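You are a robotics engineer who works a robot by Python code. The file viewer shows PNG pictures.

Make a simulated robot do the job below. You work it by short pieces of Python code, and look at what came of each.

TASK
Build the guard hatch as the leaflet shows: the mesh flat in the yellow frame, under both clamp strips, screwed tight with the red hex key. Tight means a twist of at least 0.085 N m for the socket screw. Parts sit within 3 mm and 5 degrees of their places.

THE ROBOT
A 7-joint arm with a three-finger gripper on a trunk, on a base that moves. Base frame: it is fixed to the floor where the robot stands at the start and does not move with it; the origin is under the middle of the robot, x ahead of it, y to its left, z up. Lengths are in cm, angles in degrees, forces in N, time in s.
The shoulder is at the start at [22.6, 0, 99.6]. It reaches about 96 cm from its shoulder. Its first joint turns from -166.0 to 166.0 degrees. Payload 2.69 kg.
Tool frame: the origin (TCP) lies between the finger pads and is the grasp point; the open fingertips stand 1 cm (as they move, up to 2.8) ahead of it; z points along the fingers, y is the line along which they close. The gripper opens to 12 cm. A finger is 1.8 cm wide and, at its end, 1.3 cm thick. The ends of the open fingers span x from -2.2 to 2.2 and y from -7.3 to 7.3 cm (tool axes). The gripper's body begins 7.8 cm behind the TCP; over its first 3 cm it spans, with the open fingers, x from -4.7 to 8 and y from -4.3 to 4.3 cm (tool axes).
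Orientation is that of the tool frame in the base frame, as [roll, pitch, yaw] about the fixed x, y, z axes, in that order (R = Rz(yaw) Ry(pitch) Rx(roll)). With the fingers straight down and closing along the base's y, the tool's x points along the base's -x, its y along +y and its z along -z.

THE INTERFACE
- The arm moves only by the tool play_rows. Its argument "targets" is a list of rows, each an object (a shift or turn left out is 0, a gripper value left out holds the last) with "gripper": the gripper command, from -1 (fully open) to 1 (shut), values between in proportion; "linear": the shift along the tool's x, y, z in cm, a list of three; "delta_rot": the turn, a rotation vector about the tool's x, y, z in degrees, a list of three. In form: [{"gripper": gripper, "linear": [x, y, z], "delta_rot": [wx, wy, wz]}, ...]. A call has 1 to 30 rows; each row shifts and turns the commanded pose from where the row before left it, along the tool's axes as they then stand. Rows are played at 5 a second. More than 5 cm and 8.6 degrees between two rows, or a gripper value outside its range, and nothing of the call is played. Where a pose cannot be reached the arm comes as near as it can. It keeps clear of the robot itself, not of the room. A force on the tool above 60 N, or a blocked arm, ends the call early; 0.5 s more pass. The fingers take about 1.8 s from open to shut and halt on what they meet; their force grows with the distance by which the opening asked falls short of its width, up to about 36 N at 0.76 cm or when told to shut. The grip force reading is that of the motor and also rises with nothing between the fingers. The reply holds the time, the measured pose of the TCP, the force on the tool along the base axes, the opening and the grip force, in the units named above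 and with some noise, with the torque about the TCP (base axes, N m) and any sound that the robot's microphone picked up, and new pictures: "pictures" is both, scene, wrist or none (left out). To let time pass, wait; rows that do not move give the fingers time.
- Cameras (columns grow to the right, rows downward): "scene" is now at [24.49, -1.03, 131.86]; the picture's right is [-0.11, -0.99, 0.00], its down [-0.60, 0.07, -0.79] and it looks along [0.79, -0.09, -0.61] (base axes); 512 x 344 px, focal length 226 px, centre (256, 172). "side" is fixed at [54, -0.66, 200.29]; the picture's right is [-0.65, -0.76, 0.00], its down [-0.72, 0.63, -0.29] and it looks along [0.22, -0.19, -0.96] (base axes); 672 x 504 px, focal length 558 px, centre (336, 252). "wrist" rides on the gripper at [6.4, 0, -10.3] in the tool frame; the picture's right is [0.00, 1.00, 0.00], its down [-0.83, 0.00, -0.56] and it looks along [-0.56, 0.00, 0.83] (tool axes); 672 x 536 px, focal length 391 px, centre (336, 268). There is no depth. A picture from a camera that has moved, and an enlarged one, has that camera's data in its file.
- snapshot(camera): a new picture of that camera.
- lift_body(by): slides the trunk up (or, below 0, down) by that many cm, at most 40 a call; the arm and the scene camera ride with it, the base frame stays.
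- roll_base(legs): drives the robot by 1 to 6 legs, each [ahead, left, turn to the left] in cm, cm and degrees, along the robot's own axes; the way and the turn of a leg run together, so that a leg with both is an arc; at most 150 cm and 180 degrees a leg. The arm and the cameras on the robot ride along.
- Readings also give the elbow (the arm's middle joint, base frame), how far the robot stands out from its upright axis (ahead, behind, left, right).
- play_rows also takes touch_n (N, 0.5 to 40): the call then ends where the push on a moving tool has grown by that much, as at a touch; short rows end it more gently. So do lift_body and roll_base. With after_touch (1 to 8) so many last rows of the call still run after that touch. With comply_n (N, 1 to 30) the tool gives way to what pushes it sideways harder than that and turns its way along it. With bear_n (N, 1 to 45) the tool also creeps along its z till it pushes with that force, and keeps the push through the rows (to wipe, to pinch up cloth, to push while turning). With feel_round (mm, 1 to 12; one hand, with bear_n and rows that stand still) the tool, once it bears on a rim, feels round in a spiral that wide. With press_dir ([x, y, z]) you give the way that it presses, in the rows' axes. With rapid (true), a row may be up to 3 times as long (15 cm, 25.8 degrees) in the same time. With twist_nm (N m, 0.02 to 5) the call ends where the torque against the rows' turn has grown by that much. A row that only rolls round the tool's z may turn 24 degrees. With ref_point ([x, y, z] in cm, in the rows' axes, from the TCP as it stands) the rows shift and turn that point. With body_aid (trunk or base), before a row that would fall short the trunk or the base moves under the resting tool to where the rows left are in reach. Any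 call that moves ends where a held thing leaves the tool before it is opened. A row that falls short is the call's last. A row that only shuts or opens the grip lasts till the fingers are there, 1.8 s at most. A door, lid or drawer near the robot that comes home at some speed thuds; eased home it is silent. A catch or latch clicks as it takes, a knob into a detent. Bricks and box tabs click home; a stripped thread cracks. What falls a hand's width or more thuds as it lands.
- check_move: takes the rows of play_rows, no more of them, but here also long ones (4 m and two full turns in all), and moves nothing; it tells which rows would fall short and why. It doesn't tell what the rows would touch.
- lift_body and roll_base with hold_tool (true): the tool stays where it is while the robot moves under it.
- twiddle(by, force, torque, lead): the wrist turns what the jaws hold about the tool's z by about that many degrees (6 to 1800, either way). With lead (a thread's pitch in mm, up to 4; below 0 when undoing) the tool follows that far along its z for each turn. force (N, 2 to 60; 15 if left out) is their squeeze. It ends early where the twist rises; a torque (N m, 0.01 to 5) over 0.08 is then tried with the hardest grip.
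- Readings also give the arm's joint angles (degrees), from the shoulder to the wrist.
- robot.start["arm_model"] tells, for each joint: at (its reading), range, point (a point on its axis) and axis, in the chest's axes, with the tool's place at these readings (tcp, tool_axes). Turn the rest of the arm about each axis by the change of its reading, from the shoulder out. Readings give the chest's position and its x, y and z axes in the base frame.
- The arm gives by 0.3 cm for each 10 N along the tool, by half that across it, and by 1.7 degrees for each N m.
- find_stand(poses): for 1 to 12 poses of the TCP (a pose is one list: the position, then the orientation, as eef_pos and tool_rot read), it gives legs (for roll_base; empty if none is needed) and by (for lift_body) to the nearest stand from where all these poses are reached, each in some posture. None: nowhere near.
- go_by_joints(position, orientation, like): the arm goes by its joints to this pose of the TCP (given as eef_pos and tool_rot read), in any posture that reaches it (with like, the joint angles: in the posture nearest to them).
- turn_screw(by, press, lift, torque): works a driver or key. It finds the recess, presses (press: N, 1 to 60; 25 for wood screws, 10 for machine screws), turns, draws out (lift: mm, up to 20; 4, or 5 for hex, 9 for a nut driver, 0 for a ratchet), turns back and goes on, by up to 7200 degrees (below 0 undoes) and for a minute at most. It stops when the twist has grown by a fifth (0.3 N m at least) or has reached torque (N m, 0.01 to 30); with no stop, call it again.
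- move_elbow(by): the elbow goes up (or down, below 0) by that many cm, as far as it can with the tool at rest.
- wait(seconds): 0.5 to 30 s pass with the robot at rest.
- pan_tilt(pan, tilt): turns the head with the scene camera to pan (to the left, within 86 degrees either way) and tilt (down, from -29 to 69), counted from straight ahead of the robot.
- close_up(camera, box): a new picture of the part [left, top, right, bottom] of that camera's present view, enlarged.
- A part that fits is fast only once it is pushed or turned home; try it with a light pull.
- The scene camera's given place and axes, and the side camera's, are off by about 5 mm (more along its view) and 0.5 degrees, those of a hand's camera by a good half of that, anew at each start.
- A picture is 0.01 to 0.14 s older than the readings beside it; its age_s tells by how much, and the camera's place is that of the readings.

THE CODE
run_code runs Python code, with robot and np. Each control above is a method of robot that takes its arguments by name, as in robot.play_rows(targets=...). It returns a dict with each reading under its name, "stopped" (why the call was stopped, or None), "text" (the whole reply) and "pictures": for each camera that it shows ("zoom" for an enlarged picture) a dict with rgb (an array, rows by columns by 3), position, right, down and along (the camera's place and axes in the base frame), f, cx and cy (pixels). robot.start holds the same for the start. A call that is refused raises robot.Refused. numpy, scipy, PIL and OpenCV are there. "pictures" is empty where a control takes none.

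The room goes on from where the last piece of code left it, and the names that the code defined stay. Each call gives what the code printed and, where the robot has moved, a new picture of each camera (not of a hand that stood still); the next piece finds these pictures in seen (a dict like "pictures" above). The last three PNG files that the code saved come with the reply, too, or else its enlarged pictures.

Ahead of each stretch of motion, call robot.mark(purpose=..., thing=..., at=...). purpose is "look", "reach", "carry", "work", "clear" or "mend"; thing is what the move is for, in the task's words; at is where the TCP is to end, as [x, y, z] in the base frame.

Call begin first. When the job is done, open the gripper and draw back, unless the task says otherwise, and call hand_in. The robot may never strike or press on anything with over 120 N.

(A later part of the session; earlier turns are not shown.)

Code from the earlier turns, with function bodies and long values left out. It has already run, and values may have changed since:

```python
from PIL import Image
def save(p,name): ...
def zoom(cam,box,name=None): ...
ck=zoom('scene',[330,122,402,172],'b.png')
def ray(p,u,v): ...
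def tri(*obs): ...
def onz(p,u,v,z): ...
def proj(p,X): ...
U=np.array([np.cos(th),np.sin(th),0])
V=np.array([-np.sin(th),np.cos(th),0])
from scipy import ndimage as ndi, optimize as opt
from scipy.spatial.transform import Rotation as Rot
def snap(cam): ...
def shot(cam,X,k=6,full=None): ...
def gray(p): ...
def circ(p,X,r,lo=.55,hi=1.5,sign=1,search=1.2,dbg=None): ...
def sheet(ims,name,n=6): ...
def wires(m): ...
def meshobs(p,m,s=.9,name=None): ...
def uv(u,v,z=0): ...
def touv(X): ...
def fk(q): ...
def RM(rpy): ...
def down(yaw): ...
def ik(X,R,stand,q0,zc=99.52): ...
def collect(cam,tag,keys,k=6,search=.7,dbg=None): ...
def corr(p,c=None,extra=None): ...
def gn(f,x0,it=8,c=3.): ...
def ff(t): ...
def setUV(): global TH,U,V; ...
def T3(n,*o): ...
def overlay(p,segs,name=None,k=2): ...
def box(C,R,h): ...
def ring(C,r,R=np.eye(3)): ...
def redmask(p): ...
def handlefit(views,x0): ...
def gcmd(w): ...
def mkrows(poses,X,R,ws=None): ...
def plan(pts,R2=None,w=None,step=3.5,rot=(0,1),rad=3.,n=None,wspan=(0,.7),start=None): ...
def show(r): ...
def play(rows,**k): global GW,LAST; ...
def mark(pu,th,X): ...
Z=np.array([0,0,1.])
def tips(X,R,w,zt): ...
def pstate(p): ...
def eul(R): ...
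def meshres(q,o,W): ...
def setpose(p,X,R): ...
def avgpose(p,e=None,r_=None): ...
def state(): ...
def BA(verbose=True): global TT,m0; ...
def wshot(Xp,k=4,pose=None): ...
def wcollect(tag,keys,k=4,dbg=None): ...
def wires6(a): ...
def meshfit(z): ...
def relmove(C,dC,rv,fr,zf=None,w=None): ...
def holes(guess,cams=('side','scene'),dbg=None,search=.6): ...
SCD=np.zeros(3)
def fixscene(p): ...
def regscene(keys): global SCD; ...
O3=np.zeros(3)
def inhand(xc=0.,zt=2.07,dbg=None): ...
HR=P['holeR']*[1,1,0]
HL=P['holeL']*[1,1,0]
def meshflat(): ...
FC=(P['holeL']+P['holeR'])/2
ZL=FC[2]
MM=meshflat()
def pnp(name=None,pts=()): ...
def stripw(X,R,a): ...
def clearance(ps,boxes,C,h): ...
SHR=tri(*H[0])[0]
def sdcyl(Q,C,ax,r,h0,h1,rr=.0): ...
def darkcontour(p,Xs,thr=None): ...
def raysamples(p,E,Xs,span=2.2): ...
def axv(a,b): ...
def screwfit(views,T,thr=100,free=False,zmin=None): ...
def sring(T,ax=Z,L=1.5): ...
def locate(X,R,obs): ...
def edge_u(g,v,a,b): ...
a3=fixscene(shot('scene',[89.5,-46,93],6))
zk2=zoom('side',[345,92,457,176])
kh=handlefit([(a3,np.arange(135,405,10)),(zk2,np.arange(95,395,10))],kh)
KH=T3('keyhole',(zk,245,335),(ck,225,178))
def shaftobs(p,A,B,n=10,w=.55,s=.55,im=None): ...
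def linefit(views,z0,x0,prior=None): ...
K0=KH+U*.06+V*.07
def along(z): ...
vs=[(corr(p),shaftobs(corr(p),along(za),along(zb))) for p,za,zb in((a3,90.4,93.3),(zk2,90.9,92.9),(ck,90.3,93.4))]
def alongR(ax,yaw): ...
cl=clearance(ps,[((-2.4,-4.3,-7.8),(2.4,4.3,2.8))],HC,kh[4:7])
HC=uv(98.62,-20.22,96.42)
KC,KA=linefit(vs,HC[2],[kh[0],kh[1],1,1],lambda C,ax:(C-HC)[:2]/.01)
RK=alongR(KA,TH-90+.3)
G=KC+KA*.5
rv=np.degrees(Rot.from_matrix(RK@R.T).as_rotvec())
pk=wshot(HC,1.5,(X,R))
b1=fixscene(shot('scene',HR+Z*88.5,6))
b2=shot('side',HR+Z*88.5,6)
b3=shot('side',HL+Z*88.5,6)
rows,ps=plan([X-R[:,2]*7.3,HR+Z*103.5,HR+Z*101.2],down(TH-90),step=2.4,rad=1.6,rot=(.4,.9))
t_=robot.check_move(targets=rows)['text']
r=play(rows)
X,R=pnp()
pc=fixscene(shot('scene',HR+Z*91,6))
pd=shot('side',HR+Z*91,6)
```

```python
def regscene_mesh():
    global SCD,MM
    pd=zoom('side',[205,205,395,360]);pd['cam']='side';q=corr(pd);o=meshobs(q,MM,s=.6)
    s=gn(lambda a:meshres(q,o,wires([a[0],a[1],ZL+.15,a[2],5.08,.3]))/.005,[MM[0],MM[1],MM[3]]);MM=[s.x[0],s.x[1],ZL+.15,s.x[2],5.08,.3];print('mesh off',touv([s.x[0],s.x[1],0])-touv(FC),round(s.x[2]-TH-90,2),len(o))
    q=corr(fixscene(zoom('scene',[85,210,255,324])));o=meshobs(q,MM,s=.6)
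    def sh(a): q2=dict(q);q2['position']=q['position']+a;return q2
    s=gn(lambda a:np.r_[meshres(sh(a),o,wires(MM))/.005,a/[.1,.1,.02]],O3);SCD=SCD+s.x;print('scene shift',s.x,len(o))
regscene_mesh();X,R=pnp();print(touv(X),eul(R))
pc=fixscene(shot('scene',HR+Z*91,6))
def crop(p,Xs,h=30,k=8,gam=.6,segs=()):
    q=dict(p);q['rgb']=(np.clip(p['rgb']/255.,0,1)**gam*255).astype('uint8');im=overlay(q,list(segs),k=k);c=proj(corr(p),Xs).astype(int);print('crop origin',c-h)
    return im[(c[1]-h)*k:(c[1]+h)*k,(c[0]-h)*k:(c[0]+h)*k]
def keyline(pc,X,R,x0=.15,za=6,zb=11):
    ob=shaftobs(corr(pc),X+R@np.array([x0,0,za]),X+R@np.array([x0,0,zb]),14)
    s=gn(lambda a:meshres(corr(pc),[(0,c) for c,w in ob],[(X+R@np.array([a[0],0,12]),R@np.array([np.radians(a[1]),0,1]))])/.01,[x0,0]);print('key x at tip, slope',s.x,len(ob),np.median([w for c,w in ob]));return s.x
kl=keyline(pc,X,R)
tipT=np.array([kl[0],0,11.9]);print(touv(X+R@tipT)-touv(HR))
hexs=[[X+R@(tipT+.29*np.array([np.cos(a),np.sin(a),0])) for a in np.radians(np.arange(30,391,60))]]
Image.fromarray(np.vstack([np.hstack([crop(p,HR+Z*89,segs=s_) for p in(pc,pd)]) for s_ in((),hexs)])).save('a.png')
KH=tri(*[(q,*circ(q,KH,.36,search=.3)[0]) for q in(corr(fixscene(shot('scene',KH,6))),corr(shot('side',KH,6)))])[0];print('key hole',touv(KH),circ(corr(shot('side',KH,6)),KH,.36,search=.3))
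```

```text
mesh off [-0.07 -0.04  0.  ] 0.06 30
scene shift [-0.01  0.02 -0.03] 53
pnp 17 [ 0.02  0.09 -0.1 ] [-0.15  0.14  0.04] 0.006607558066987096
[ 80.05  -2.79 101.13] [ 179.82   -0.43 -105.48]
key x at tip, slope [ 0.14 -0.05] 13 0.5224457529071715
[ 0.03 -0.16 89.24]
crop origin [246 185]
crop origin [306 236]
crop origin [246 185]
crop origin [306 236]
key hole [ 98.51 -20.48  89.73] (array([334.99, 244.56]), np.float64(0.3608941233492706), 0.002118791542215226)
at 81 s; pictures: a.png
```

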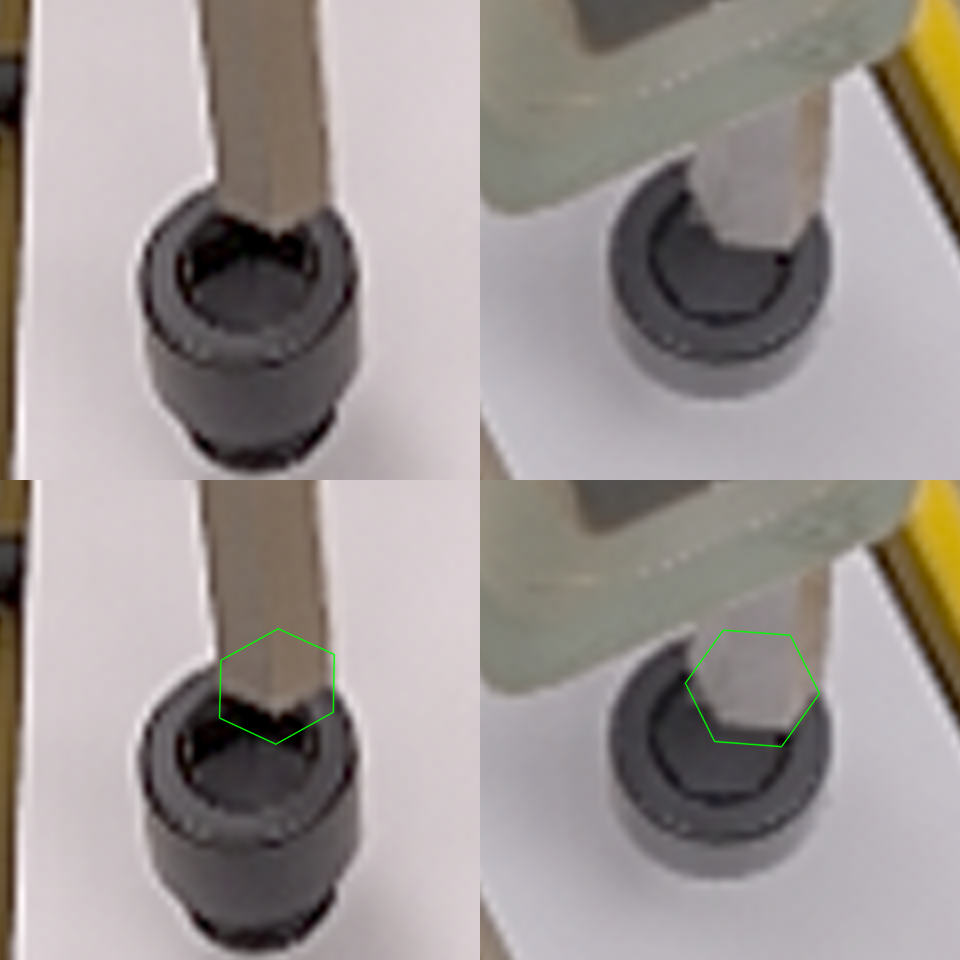

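```python
tipT=np.array([.135,-.01,11.7]);C=X+R@tipT;rv=np.degrees(Rot.from_matrix(down(TH-90)@R.T).as_rotvec())
mark('work','socket screw',HR+Z*99.7)
r=play(relmove(C,HR+U*.01+Z*89.3-C,rv*.8,[.6,1]))
X,R=pnp();C=X+R@tipT;print('tip',touv(C)-touv(HR),eul(R))
assert np.linalg.norm((C-HR)[:2])<.12
r=LAST=robot.turn_screw(by=2400,press=10,lift=5,torque=.15);print(r['text'])
X,R=pnp();C=X+R@tipT;print('tip',touv(C)-touv(HR),eul(R))
pc=fixscene(shot('scene',HR+Z*90,6));pd=shot('side',HR+Z*90,6);save(pc,'b.png')
Image.fromarray(np.hstack([crop(p,HR+Z*88.7,segs=[ring(HR+Z*88.31,.5)]) for p in(pc,pd)])).save('a.png')
```

```text
t 81.3 uvz [ 79.91  -2.88 101.03] rot [-179.9, 0.4, -105.5] F [-0.05  0.19 -1.4 ] T [ 0.04  0.02 -0.01] w 1.57 gf 35.7 stop None
  joint angles: [-70.3, 108.1, 54.4, 125.1, 53.5, 106.2, 27.4] | joints allow a turn about the tool's z of: [150.0, -30.0]
pnp 15 [ 0.01  0.11 -0.06] [-0.3   0.23  0.  ] 0.0067508047350104405
tip [-0.07  0.07 89.3 ] [ 179.87   -0.05 -105.48]
time_s: 139.1
eef_pos: [76.31, -24.03, 101.21]
tool_rot: [179.8, 0.7, 146.7]
ft_force: [1.0, 0.1, -0.2]
wrist_torque: [-0.01, -0.02, 0.02]
gripper_width: 1.57
gripper_force: 36.0
joint angles: [-66.2, 102.7, 51.5, 125.4, 55.9, 111.3, 130.9]
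elbow: [69.18, 8.26, 109.43]
trunk travel left (down, up): [-57.1, 4.2]
robot x, y, heading: [24.33, -13.6, -12.2]
stands out: [57.9, 30.6, 37.3, 30.6]
chest position: [36.52, -16.11, 99.36]
chest axes: [[0.9775, -0.2111, 0.0], [0.2111, 0.9775, 0.0], [0.0, 0.0, 1.0]]
head pan, tilt: [-6.6, 37.4]
turned: 143.0
pnp 30 [-0.02 -0.01 -0.11] [-0.06 -0.06 -0.02] 0.0012872806885280141
tip [-0.04  0.04 89.32] [179.76   0.73 146.76]
scene camera moved [ 0.03 -0.01 -0.15]
crop origin [246 176]
crop origin [305 226]
at 139 s; pictures: scene, wrist, side, b.png, a.png
```

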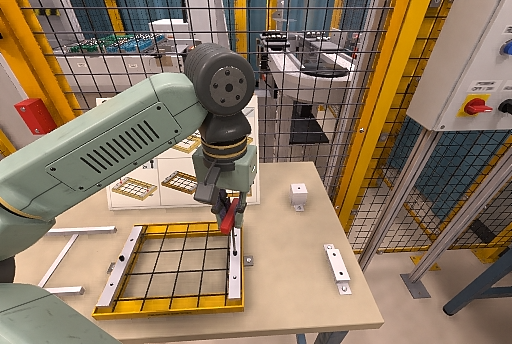

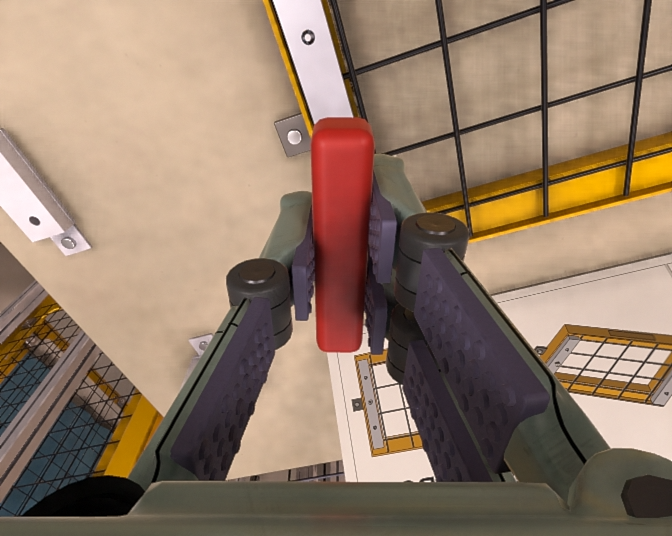

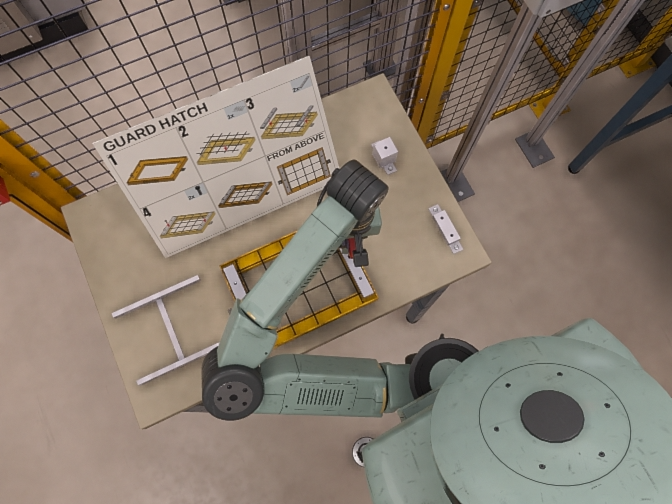

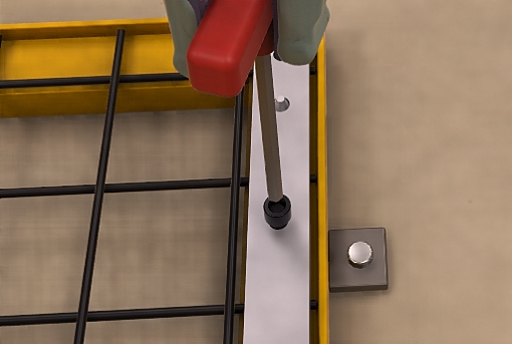

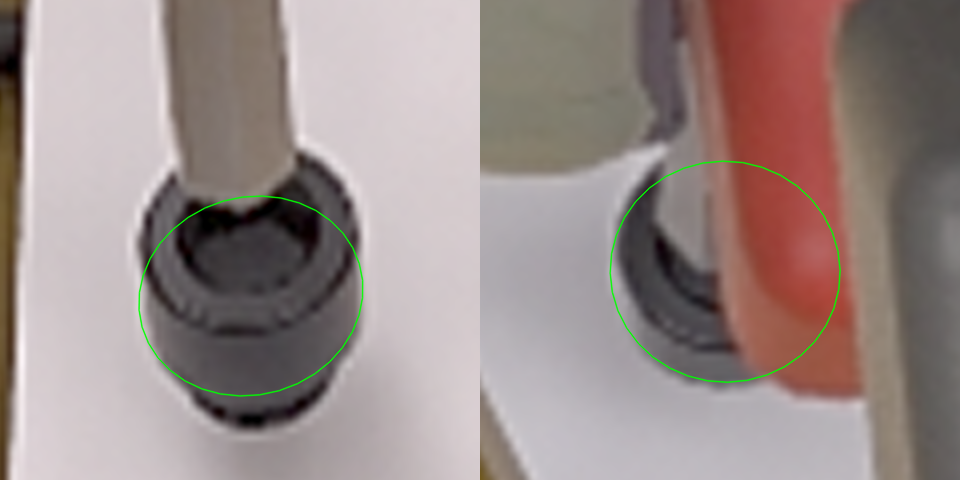

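```python
print({k:v for k,v in r.items() if k not in('pictures','text')})
def fixscene(p):
    q=dict(p);q['cam']='scene';q['position']=p['position']+SCD;return q
SCD=np.zeros(3);regscene_mesh();regscene_mesh()
for sgn,n in((-1,13),(1,2)):
    try: print(robot.check_move(targets=[{'delta_rot':[0,0,sgn*20.]}]*n)['text'])
    except Exception as e: print(e)
try: print(robot.check_move(targets=[{'delta_rot':[0,0,-20.]}]*12,ref_point=[.135,0,11.7])['text'])
except Exception as e: print(e)
pc=fixscene(shot('scene',HR+Z*90,6))
def hexT(X,R,t): return [X+R@(t+.29*np.array([np.cos(a),np.sin(a),0])) for a in np.radians(np.arange(30,391,60))]
Image.fromarray(np.hstack([crop(pc,HR+Z*88.8,h=24,k=14,gam=.5,segs=s_) for s_ in((),[ring(HR+Z*88.75,.49),hexT(X,R,tipT),ring(SHR,.35)])])).save('a.png')
```

```text
{'stopped': None, 'time_s': 139.1, 'eef_pos': [76.31, -24.03, 101.21], 'tool_rot': [179.8, 0.7, 146.7], 'ft_force': [1.0, 0.1, -0.2], 'wrist_torque': [-0.01, -0.02, 0.02], 'gripper_width': 1.57, 'gripper_force': 36.0, 'joint angles': [-66.2, 102.7, 51.5, 125.4, 55.9, 111.3, 130.9], 'elbow': [69.18, 8.26, 109.43], 'trunk travel left (down, up)': [-57.1, 4.2], 'robot x, y, heading': [24.33, -13.6, -12.2], 'stands out': [57.9, 30.6, 37.3, 30.6], 'chest position': [36.52, -16.11, 99.36], 'chest axes': [[0.9775, -0.2111, 0.0], [0.2111, 0.9775, 0.0], [0.0, 0.0, 1.0]], 'head pan, tilt': [-6.6, 37.4], 'turned': 143.0}
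mesh off [-0.07 -0.04  0.  ] 0.06 28
scene shift [-0.    0.02 -0.04] 52
mesh off [-0.07 -0.04  0.  ] 0.06 28
scene shift [ 0.  0. -0.] 51
every row is in reach
every row is in reach
every row is in reach
crop origin [252 180]
crop origin [252 180]
at 139 s; pictures: scene, wrist, side, a.png
```

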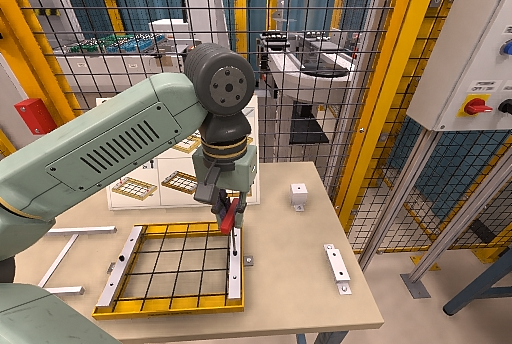

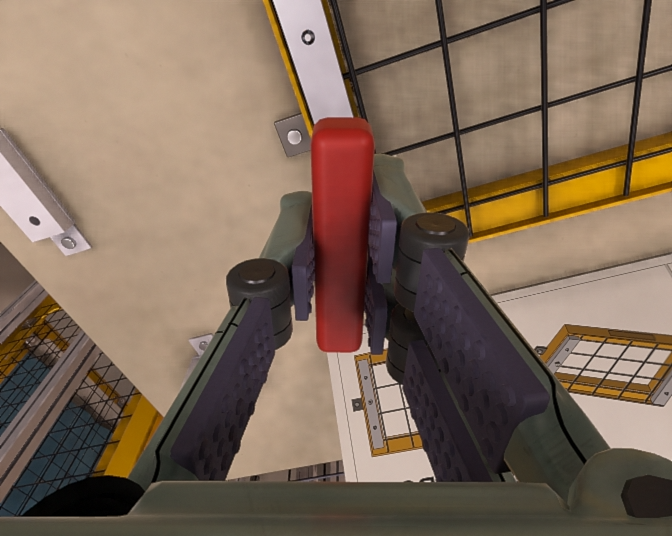

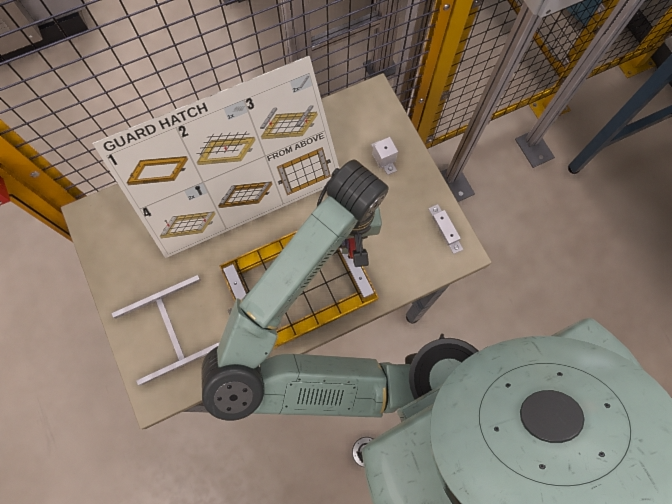

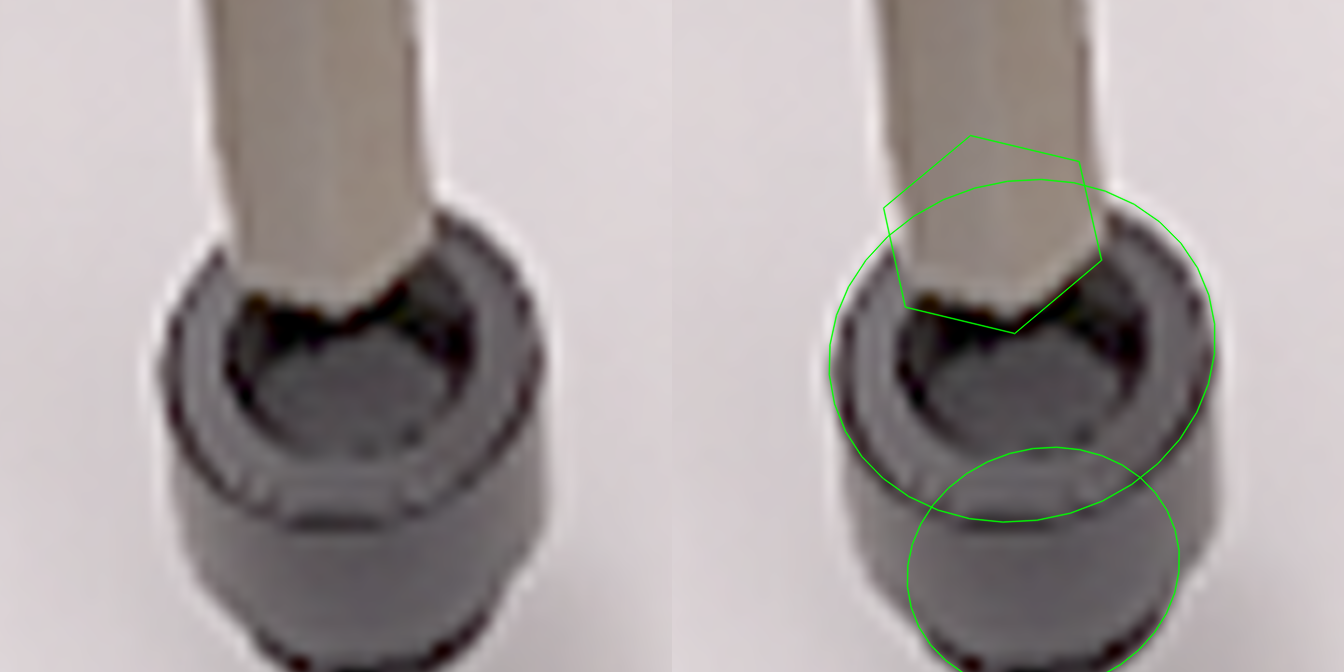

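```python
def tiprow(X,R,Tg,lev=.8):
    """one row (for ref_point=tipT) that takes the tip to Tg and sets the shaft upright"""
    k=np.cross(R[:,2],-Z);return {'linear':[float(a) for a in R.T@(Tg-(X+R@tipT))],'delta_rot':[float(a) for a in np.degrees(R.T@k)*lev]}
def roll(a):
    n=int(np.ceil(abs(a)/23.))+1;w=np.ones(n);w[0]=w[-1]=.5;return [{'delta_rot':[0,0,float(a*x/w.sum())]} for x in w]
def dz(d): return {'linear':[0,0,float(d)]}
RP=lambda:[float(a) for a in tipT]
def where(H_):
    X,R=pnp();C=X+R@tipT;print('  TIP',touv(C)-touv(H_),'lean',np.degrees(touv(-R[:,2])[:2]),'yaw',round(eul(R)[2],1));return X,R,C
r=play([tiprow(X,R,HR+Z*89.1)]+roll(-241),ref_point=RP())
X,R,C=where(HR)
assert not r['stopped'] and np.linalg.norm((C-HR)[:2])<.35
r=play([tiprow(X,R,HR+Z*88.9),dz(.15),dz(.15),dz(.15),dz(.15),{},{}],ref_point=RP(),touch_n=8)
X,R,C=where(HR)
pc=fixscene(shot('scene',HR+Z*90,6));Image.fromarray(np.hstack([crop(pc,HR+Z*88.8,h=24,k=10,gam=.5,segs=s_) for s_ in((),[ring(HR+Z*88.75,.49),hexT(X,R,tipT)])])).save('a.png')
```

```text
t 142.2 uvz [ 79.95  -3.01 100.8 ] rot [180.0, 0.0, 27.9] F [ 0.58  0.16 -0.8 ] T [-0.02  0.03 -0.01] w 1.57 gf 35.7 stop None
  joint angles: [-75.3, 115.1, 56.9, 125.2, 50.2, 99.2, -100.8] | joints allow a turn about the tool's z of: [280.0, 0.0]
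pnp 19 [ 0.03 -0.04 -0.01] [ 0.04  0.02 -0.01] 0.0012785930536791668
  TIP [ 0.04  0.02 89.05] lean [-0.   -0.01] yaw 27.8
t 143.9 uvz [ 80.    -2.93 100.41] rot [-179.9, -0.1, 27.6] F [-0.46 -0.23  0.4 ] T [0.04 0.07 0.01] w 1.57 gf 36.0 stop stopped in row 6: the force on the tool changed by as much as was asked; the commanded pose now lies on the row's line, as far along as the tool got
  joint angles: [-75.2, 115.1, 57.4, 125.6, 50.5, 98.8, -100.7] | joints allow a turn about the tool's z of: [280.0, 0.0] | stopped in row 6: the force on the tool changed by as much as was asked; the commanded pose now lies on the row's line, as far along as the tool got
pnp 18 [-0.03 -0.09 -0.04] [-0.03  0.11  0.08] 0.001162962628412761
  TIP [ 0.03  0.02 88.67] lean [ 0.05 -0.12] yaw 27.7
crop origin [252 179]
crop origin [252 179]
at 144 s; pictures: scene, wrist, side, a.png
```

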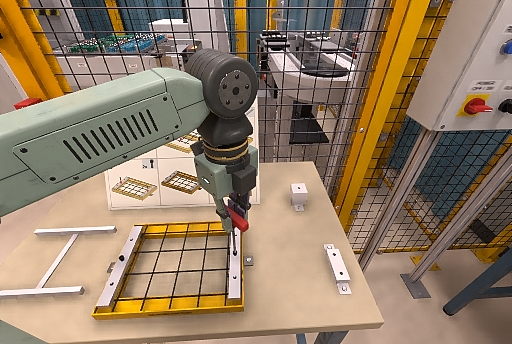

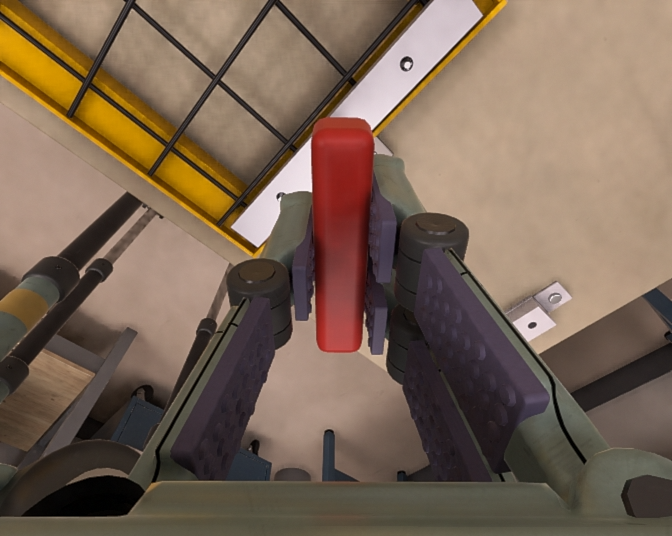

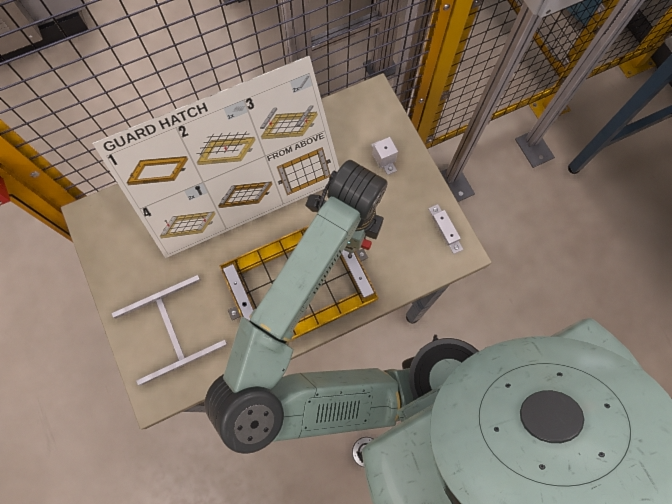

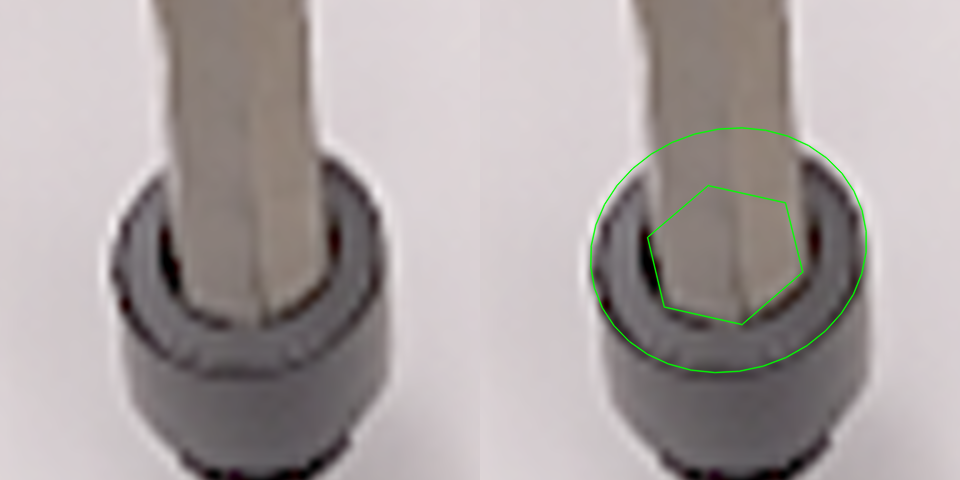

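```python
rows=[{'linear':[0,0,.12],'delta_rot':[0,0,4.]},{'linear':[0,0,.12],'delta_rot':[0,0,8.]},{'linear':[0,0,.08],'delta_rot':[0,0,8.]}]+[{'delta_rot':[0,0,10.]}]*5
r=play(rows,ref_point=RP(),twist_nm=.15)
X,R,C=where(HR)
pc=fixscene(shot('scene',HR+Z*90,6));Image.fromarray(np.hstack([crop(pc,HR+Z*88.8,h=24,k=10,gam=.5,segs=s_) for s_ in((),[ring(HR+Z*88.75,.49),hexT(X,R,tipT)])])).save('a.png')
```

```text
t 145.9 uvz [ 79.76  -2.84 100.08] rot [180.0, -0.4, -42.4] F [-0.15 -0.97  0.8 ] T [-0.1   0.03  0.02] w 1.57 gf 36.1 stop None
  joint angles: [-71.3, 108.3, 55.2, 126.2, 53.8, 104.4, -35.2] | joints allow a turn about the tool's z of: [210.0, -30.0]
pnp 41 [ 0.05  0.01 -0.1 ] [0.08 0.08 0.06] 0.0013444928985322235
  TIP [ 0.03 -0.02 88.38] lean [-0.21  0.18] yaw -42.3
crop origin [252 178]
crop origin [252 178]
at 146 s; pictures: scene, wrist, side, a.png
```

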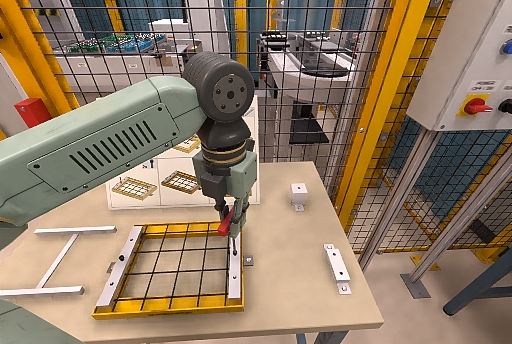

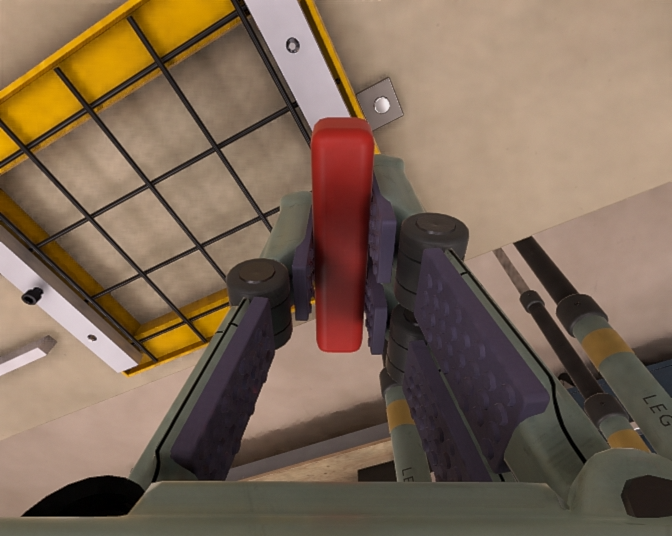

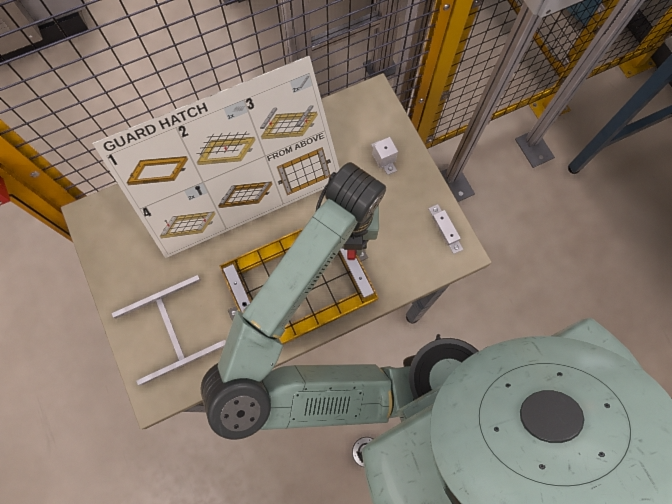

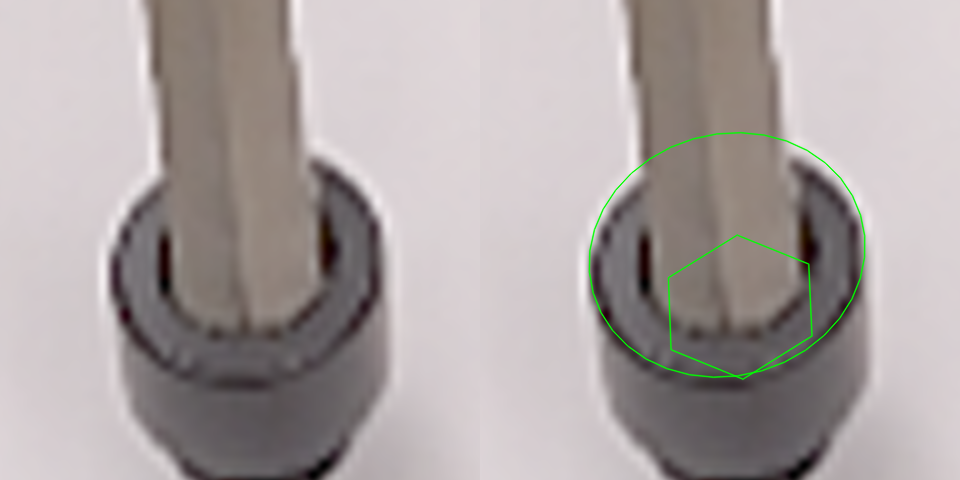

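```python
def fz(r): return r.get('mean force',r['ft_force'])[2]
def pic(H_,name='a.png'):
    pc=fixscene(shot('scene',H_+Z*90,6));Image.fromarray(np.hstack([crop(pc,H_+Z*88.4,h=26,k=10,gam=.5,segs=s_) for s_ in((),[ring(H_+Z*88.31,.49),ring(H_+Z*87.71,.49)])])).save(name)
r=play([dz(.08)]+roll(170),ref_point=RP(),twist_nm=.12)
X,R,C=where(HR);assert not r['stopped']
zin=C[2]
r=play([{'linear':[0,0,-.25],'delta_rot':[0,0,-2.]},dz(-.4)]+roll(-241),ref_point=RP())
X,R,C=where(HR);pic(HR,'b.png')
assert not r['stopped'] and np.linalg.norm((C-HR)[:2])<.3
r=play([tiprow(X,R,HR+Z*(zin+.42)),dz(.22),dz(.22)],ref_point=RP())
X,R,C=where(HR);pic(HR)
```

```text
t 148.2 uvz [ 80.1   -2.92 100.05] rot [179.9, 0.1, 147.5] F [-1.64 -0.45  3.7 ] T [-0.07  0.17  0.05] w 1.57 gf 36.3 stop None
  joint angles: [-70.9, 108.3, 55.6, 125.8, 54.0, 104.4, 135.0] | joints allow a turn about the tool's z of: [40.0, -30.0]
pnp 27 [ 0.01 -0.01 -0.01] [-0.08 -0.04  0.03] 0.0016054813593679995
  TIP [-0.03  0.01 88.3 ] lean [-0.12  0.05] yaw 147.4
t 151.5 uvz [ 79.95  -3.04 100.66] rot [-180.0, -0.2, 30.6] F [-0.13 -0.66 -0.9 ] T [-0.02  0.01  0.02] w 1.57 gf 36.0 stop None
  joint angles: [-75.3, 115.1, 57.0, 125.4, 50.4, 99.0, -103.7] | joints allow a turn about the tool's z of: [280.0, 0.0]
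pnp 19 [ 0.01 -0.05 -0.05] [-0.01  0.07 -0.02] 0.0009673673348938118
  TIP [ 0.06 -0.   88.9 ] lean [-0.23 -0.07] yaw 30.6
crop origin [251 182]
crop origin [251 182]
t 152.3 uvz [ 80.01  -3.01 100.12] rot [179.9, -0.2, 30.5] F [ 1.71  0.57 -0.1 ] T [ 0.02 -0.03  0.  ] w 1.57 gf 36.2 stop None
  joint angles: [-75.5, 114.7, 57.4, 126.2, 50.9, 98.5, -103.7] | joints allow a turn about the tool's z of: [280.0, 0.0]
pnp 19 [-0.07 -0.01 -0.07] [-0.07  0.04  0.06] 0.0009685777924006711
  TIP [ 0.03  0.03 88.32] lean [-0.18 -0.01] yaw 30.6
crop origin [251 182]
crop origin [251 182]
at 152 s; pictures: scene, wrist, side, b.png, a.png
```

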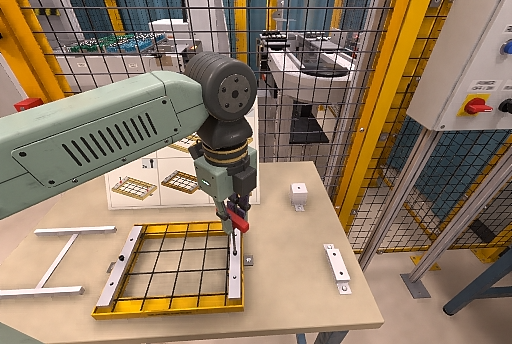

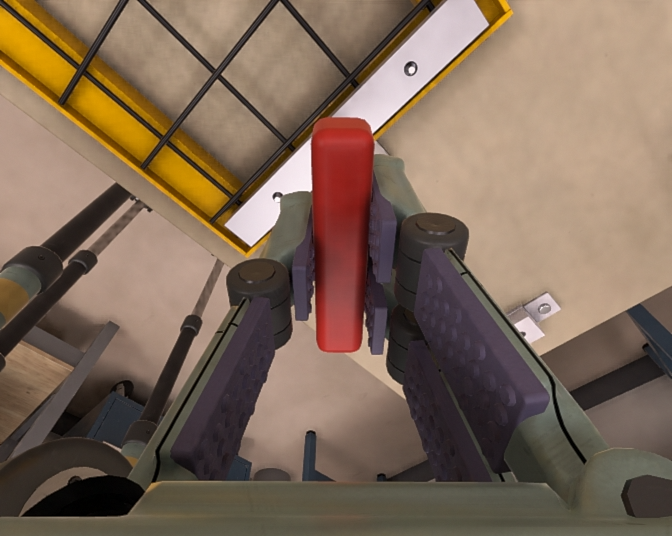

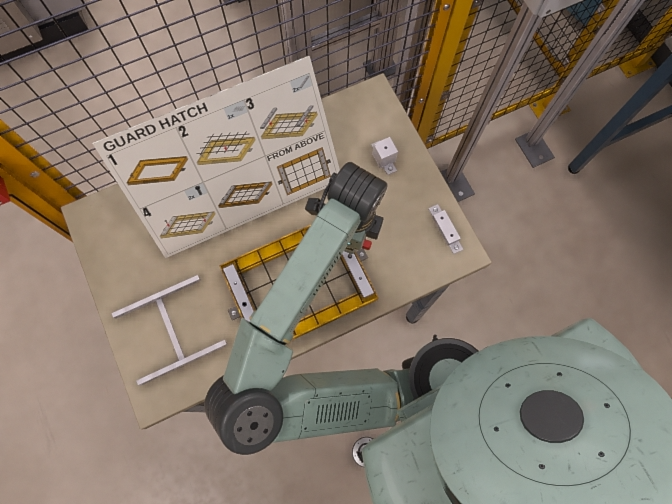

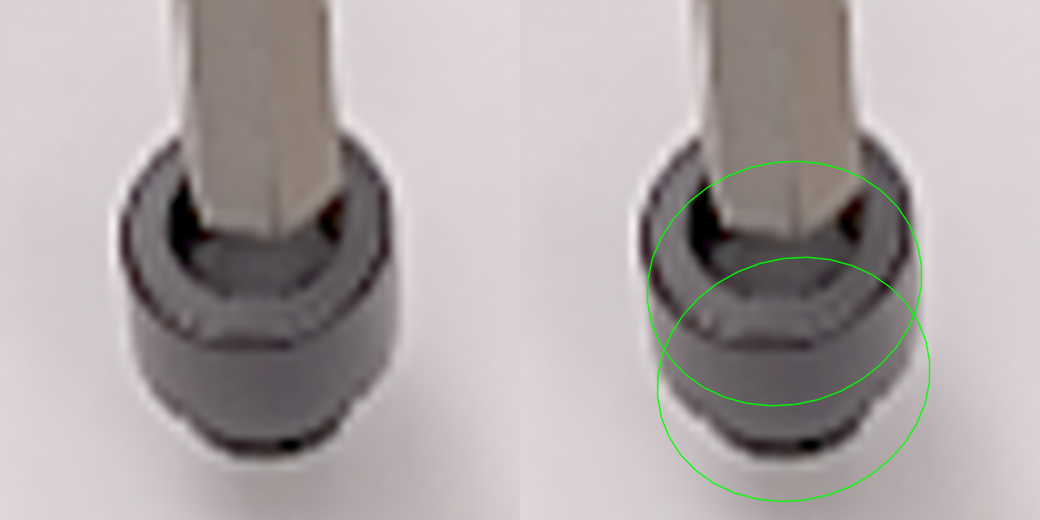

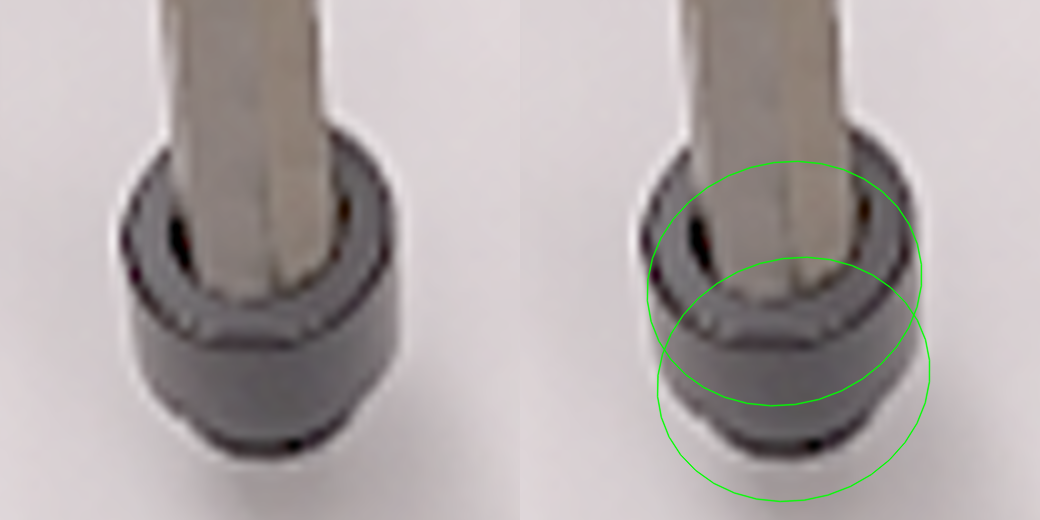

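```python
def turn(H_,a=243,lead=True,twist=.1):
    rows=roll(a)
    r=play(([{'linear':[0,0,a/3600.],'delta_rot':[0,0,5.]}]+roll(a-5)) if lead else rows,ref_point=RP(),twist_nm=twist)
    X,R,C=where(H_);return r,C[2]
def rewind(H_,zin,a=243):
    r=play([{'linear':[0,0,-.25],'delta_rot':[0,0,-2.]},dz(-.45)]+roll(2-a),ref_point=RP())
    X,R,C=where(H_);assert not r['stopped'] and np.linalg.norm((C-H_)[:2])<.3
    r=play([tiprow(X,R,H_+Z*(zin+.40)),dz(.22),dz(.22)],ref_point=RP())
    X,R,C=where(H_);assert C[2]<zin+.12,'not in';return r
for i in range(3):
    r,zin=turn(HR);assert not r['stopped']
    rewind(HR,zin)
pic(HR)
```

```text
t 155.3 uvz [80.1  -2.97 99.97] rot [-180.0, 0.1, 147.3] F [ 0.55 -0.88  3.5 ] T [-0.1  -0.03  0.  ] w 1.57 gf 36.3 stop None
  joint angles: [-70.4, 107.5, 55.2, 125.9, 54.4, 105.2, 134.5] | joints allow a turn about the tool's z of: [40.0, -30.0]
pnp 28 [-0.04  0.09  0.01] [-0.03 -0.05  0.07] 0.0015352246869856194
  TIP [-0.03  0.   88.26] lean [-0.13  0.09] yaw 147.4
t 158.5 uvz [ 79.85  -2.94 100.67] rot [-179.9, 0.2, 30.6] F [-0.47 -0.54 -0.4 ] T [ 0.01  0.   -0.01] w 1.57 gf 35.5 stop None
  joint angles: [-74.6, 114.1, 56.7, 125.4, 50.7, 100.0, -104.4] | joints allow a turn about the tool's z of: [280.0, -10.0]
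pnp 19 [ 0.06 -0.06 -0.03] [-0.05 -0.    0.03] 0.0014780249322354777
  TIP [-0.02  0.03 88.87] lean [0.15 0.03] yaw 30.6
t 159.5 uvz [79.89 -3.07 99.97] rot [180.0, -0.2, 30.3] F [-1.76 -0.38 -0.3 ] T [0.05 0.1  0.  ] w 1.57 gf 36.1 stop None
  joint angles: [-74.7, 113.8, 57.3, 126.2, 51.4, 99.3, -104.4] | joints allow a turn about the tool's z of: [280.0, -10.0]
pnp 19 [ 0.03  0.02 -0.04] [0.06 0.01 0.09] 0.0017084201314787606
  TIP [ 0.02  0.03 88.25] lean [-0.17 -0.17] yaw 30.4
t 162.5 uvz [80.25 -2.97 99.89] rot [179.8, -0.2, 147.7] F [-1.06 -0.29 -0.3 ] T [-0.08  0.09  0.02] w 1.57 gf 36.2 stop None
  joint angles: [-69.5, 106.7, 55.1, 126.0, 54.9, 106.1, 133.3] | joints allow a turn about the tool's z of: [40.0, -40.0]
pnp 27 [-0.05  0.   -0.01] [-0.07 -0.04  0.07] 0.0009935752452374658
  TIP [-0.03  0.01 88.18] lean [ 0.05 -0.21] yaw 147.8
t 165.7 uvz [ 79.95  -2.84 100.63] rot [179.9, 0.0, 30.5] F [ 0.2  -0.36 -0.1 ] T [ 0.02 -0.04  0.02] w 1.57 gf 36.1 stop None
  joint angles: [-75.3, 115.1, 57.2, 125.3, 50.3, 98.9, -103.5] | joints allow a turn about the tool's z of: [280.0, 0.0]
pnp 19 [-0.02 -0.15 -0.05] [-0.03  0.1  -0.04] 0.0016694092653017911
  TIP [ 0.08 -0.04 88.82] lean [0.02 0.07] yaw 30.5
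t 166.5 uvz [79.84 -2.94 99.89] rot [-179.8, -0.4, 30.5] F [ 1.1  -0.22  0.3 ] T [-0.01 -0.04 -0.02] w 1.57 gf 35.9 stop None
  joint angles: [-75.1, 114.5, 57.6, 126.5, 51.3, 98.6, -104.2] | joints allow a turn about the tool's z of: [280.0, 0.0]
pnp 19 [ 0.02 -0.1  -0.06] [-0.05  0.04  0.06] 0.0014791039791575145
  TIP [ 0.01  0.03 88.17] lean [-0.2  -0.33] yaw 30.5
t 169.5 uvz [79.96 -2.78 99.87] rot [179.8, 0.5, 147.7] F [0.86 0.65 0.5 ] T [-0.05 -0.18  0.01] w 1.57 gf 35.3 stop None
  joint angles: [-70.7, 107.5, 55.2, 126.5, 54.7, 104.8, 134.0] | joints allow a turn about the tool's z of: [40.0, -30.0]
pnp 27 [ 0.06 -0.05 -0.09] [-0.09 -0.02  0.15] 0.0010183540352577403
  TIP [-0.03  0.01 88.11] lean [-0.55  0.01] yaw 147.8
t 172.7 uvz [ 79.78  -2.98 100.58] rot [-179.8, -0.2, 30.4] F [-0.08 -0.85 -0.3 ] T [ 0.   -0.05  0.02] w 1.57 gf 36.5 stop None
  joint angles: [-74.9, 114.4, 56.7, 125.8, 50.7, 99.7, -104.2] | joints allow a turn about the tool's z of: [280.0, -10.0]
pnp 19 [ 0.01 -0.04 -0.08] [-0.06  0.05  0.01] 0.002053429258836559
  TIP [-0.09  0.07 88.78] lean [-0.03 -0.26] yaw 30.4
t 173.5 uvz [79.94 -3.   99.92] rot [179.9, 0.1, 30.3] F [-0.48  1.01 -0.5 ] T [ 0.14 -0.01 -0.03] w 1.57 gf 37.0 stop None
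  joint angles: [-74.6, 113.2, 57.3, 126.3, 51.7, 99.5, -104.5] | joints allow a turn about the tool's z of: [280.0, -10.0]
pnp 19 [-0.06 -0.04 -0.11] [0.03 0.07 0.08] 0.0016990643181304188
  TIP [ 0.01  0.02 88.12] lean [-0.01  0.05] yaw 30.4
crop origin [251 183]
crop origin [251 183]
at 174 s; pictures: scene, wrist, side, a.png
```

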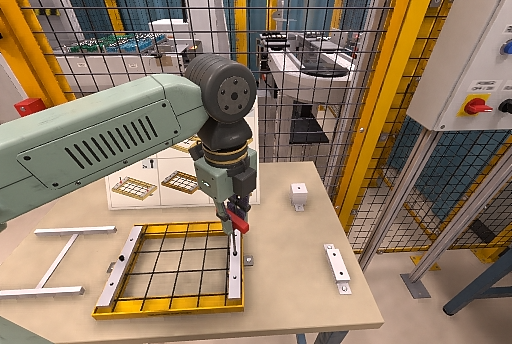

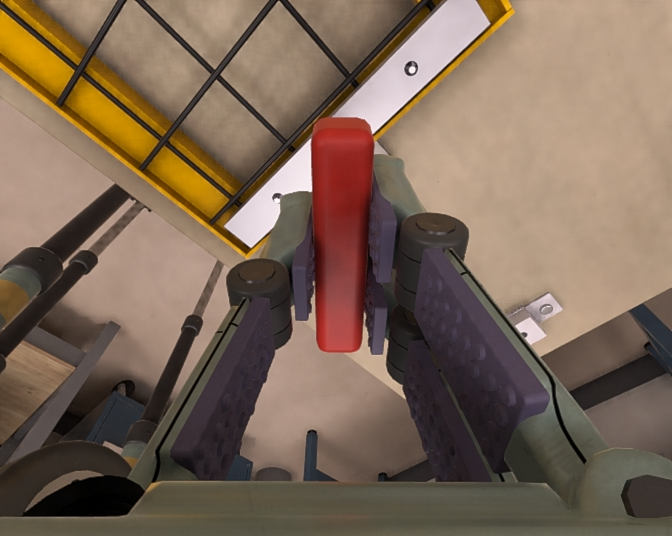

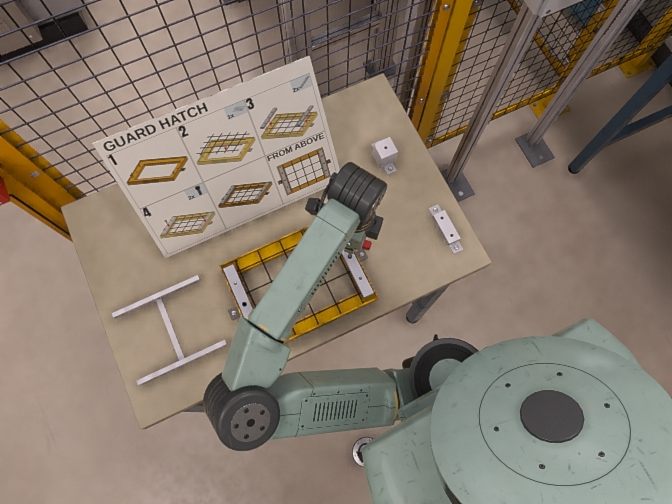

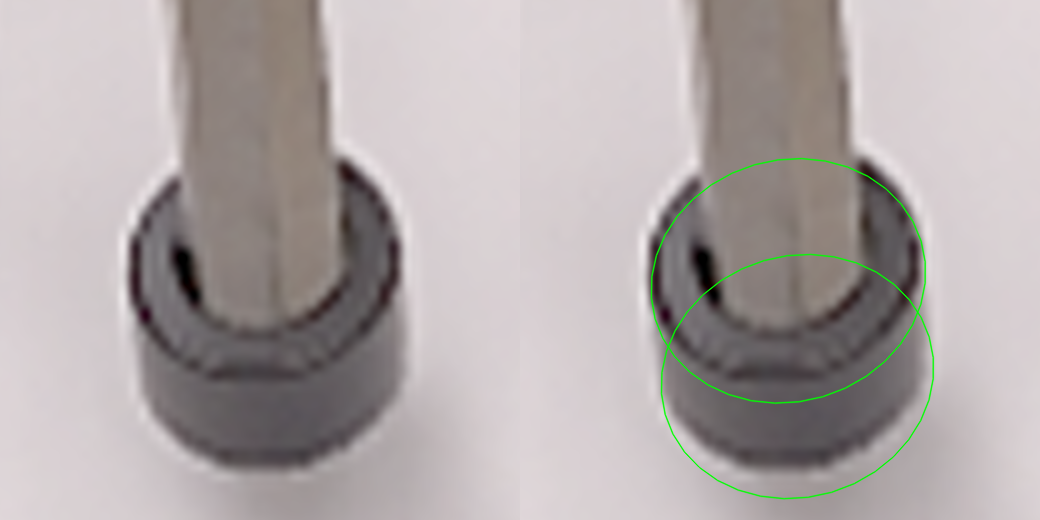

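```python
def slowturn(H_,a=243,st=8.1,twist=.06):
    n=int(round(a/st));r=play([{'linear':[0,0,a/3600./n],'delta_rot':[0,0,a/n]}]*n,ref_point=RP(),twist_nm=twist)
    X,R,C=where(H_);return r,C[2]
r,zin=turn(HR);assert not r['stopped']
rewind(HR,zin)
r,zin=slowturn(HR)
if not r['stopped']: rewind(HR,zin)
regscene_mesh();pic(HR)
```

```text
t 176.6 uvz [80.17 -3.02 99.86] rot [179.6, -0.2, 147.5] F [-1.22  1.43 -0.3 ] T [0.13 0.07 0.01] w 1.57 gf 35.7 stop None
  joint angles: [-69.5, 107.0, 55.5, 126.1, 54.9, 105.8, 133.5] | joints allow a turn about the tool's z of: [40.0, -40.0]
pnp 28 [-0.04  0.01 -0.13] [-0.04  0.02 -0.02] 0.0014101576032131014
  TIP [-0.03  0.   88.05] lean [ 0.07 -0.45] yaw 147.5
t 179.8 uvz [ 79.93  -2.94 100.48] rot [-180.0, 0.0, 30.6] F [-1.39  0.14 -0.7 ] T [-0.04 -0.01  0.01] w 1.57 gf 35.5 stop None
  joint angles: [-75.3, 115.0, 57.2, 125.6, 50.5, 98.8, -103.7] | joints allow a turn about the tool's z of: [280.0, 0.0]
pnp 19 [ 0.04 -0.13 -0.04] [-0.04  0.01  0.03] 0.0005773247393987546
  TIP [ 0.04 -0.03 88.73] lean [-0.03  0.01] yaw 30.6
t 180.6 uvz [79.95 -2.92 99.9 ] rot [-179.9, -0.1, 30.2] F [-0.96  0.46  1.7 ] T [0.07 0.02 0.01] w 1.57 gf 35.7 stop None
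  joint angles: [-75.3, 114.6, 58.0, 126.4, 51.1, 98.2, -103.6] | joints allow a turn about the tool's z of: [280.0, 0.0]
pnp 19 [ 0.03 -0.08 -0.13] [-0.06  0.04  0.11] 0.0011083527234507784
  TIP [ 0.01  0.02 88.04] lean [ 0.02 -0.1 ] yaw 30.4
t 187.0 uvz [80.14 -2.91 99.77] rot [179.7, -0.2, 147.6] F [0.22 1.1  0.2 ] T [-0.    0.08  0.03] w 1.57 gf 36.1 stop None
  joint angles: [-70.2, 107.7, 55.7, 126.2, 54.6, 105.0, 134.0] | joints allow a turn about the tool's z of: [40.0, -30.0]
pnp 28 [-0.02 -0.03 -0.04] [-0.06 -0.07  0.06] 0.001070266939449338
  TIP [-0.03  0.   87.99] lean [ 0.02 -0.32] yaw 147.7
t 190.2 uvz [ 79.79  -3.   100.48] rot [179.9, 0.1, 30.4] F [ 0.6   0.48 -0.6 ] T [ 0.01 -0.01 -0.02] w 1.57 gf 35.7 stop None
  joint angles: [-74.7, 113.7, 56.8, 125.7, 51.1, 99.8, -104.4] | joints allow a turn about the tool's z of: [280.0, -10.0]
pnp 19 [-0.01  0.03 -0.08] [-0.   -0.    0.08] 0.000784712008924604
  TIP [-0.    0.03 88.68] lean [-0.08  0.07] yaw 30.5
t 191.0 uvz [79.93 -2.9  99.75] rot [-180.0, 0.1, 30.3] F [-0.36 -0.2  -0.6 ] T [-0.03 -0.04  0.  ] w 1.57 gf 35.7 stop None
  joint angles: [-74.7, 113.4, 57.5, 126.5, 51.7, 99.2, -104.3] | joints allow a turn about the tool's z of: [280.0, -10.0]
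pnp 19 [-0.02 -0.02 -0.12] [-0.03  0.01  0.02] 0.001155489343663163
  TIP [ 0.02  0.02 87.98] lean [0.01 0.08] yaw 30.3
mesh off [-0.07 -0.04  0.  ] 0.05 28
scene shift [ 0.01 -0.   -0.01] 52
crop origin [251 183]
crop origin [251 183]
at 191 s; pictures: scene, wrist, side, a.png
```

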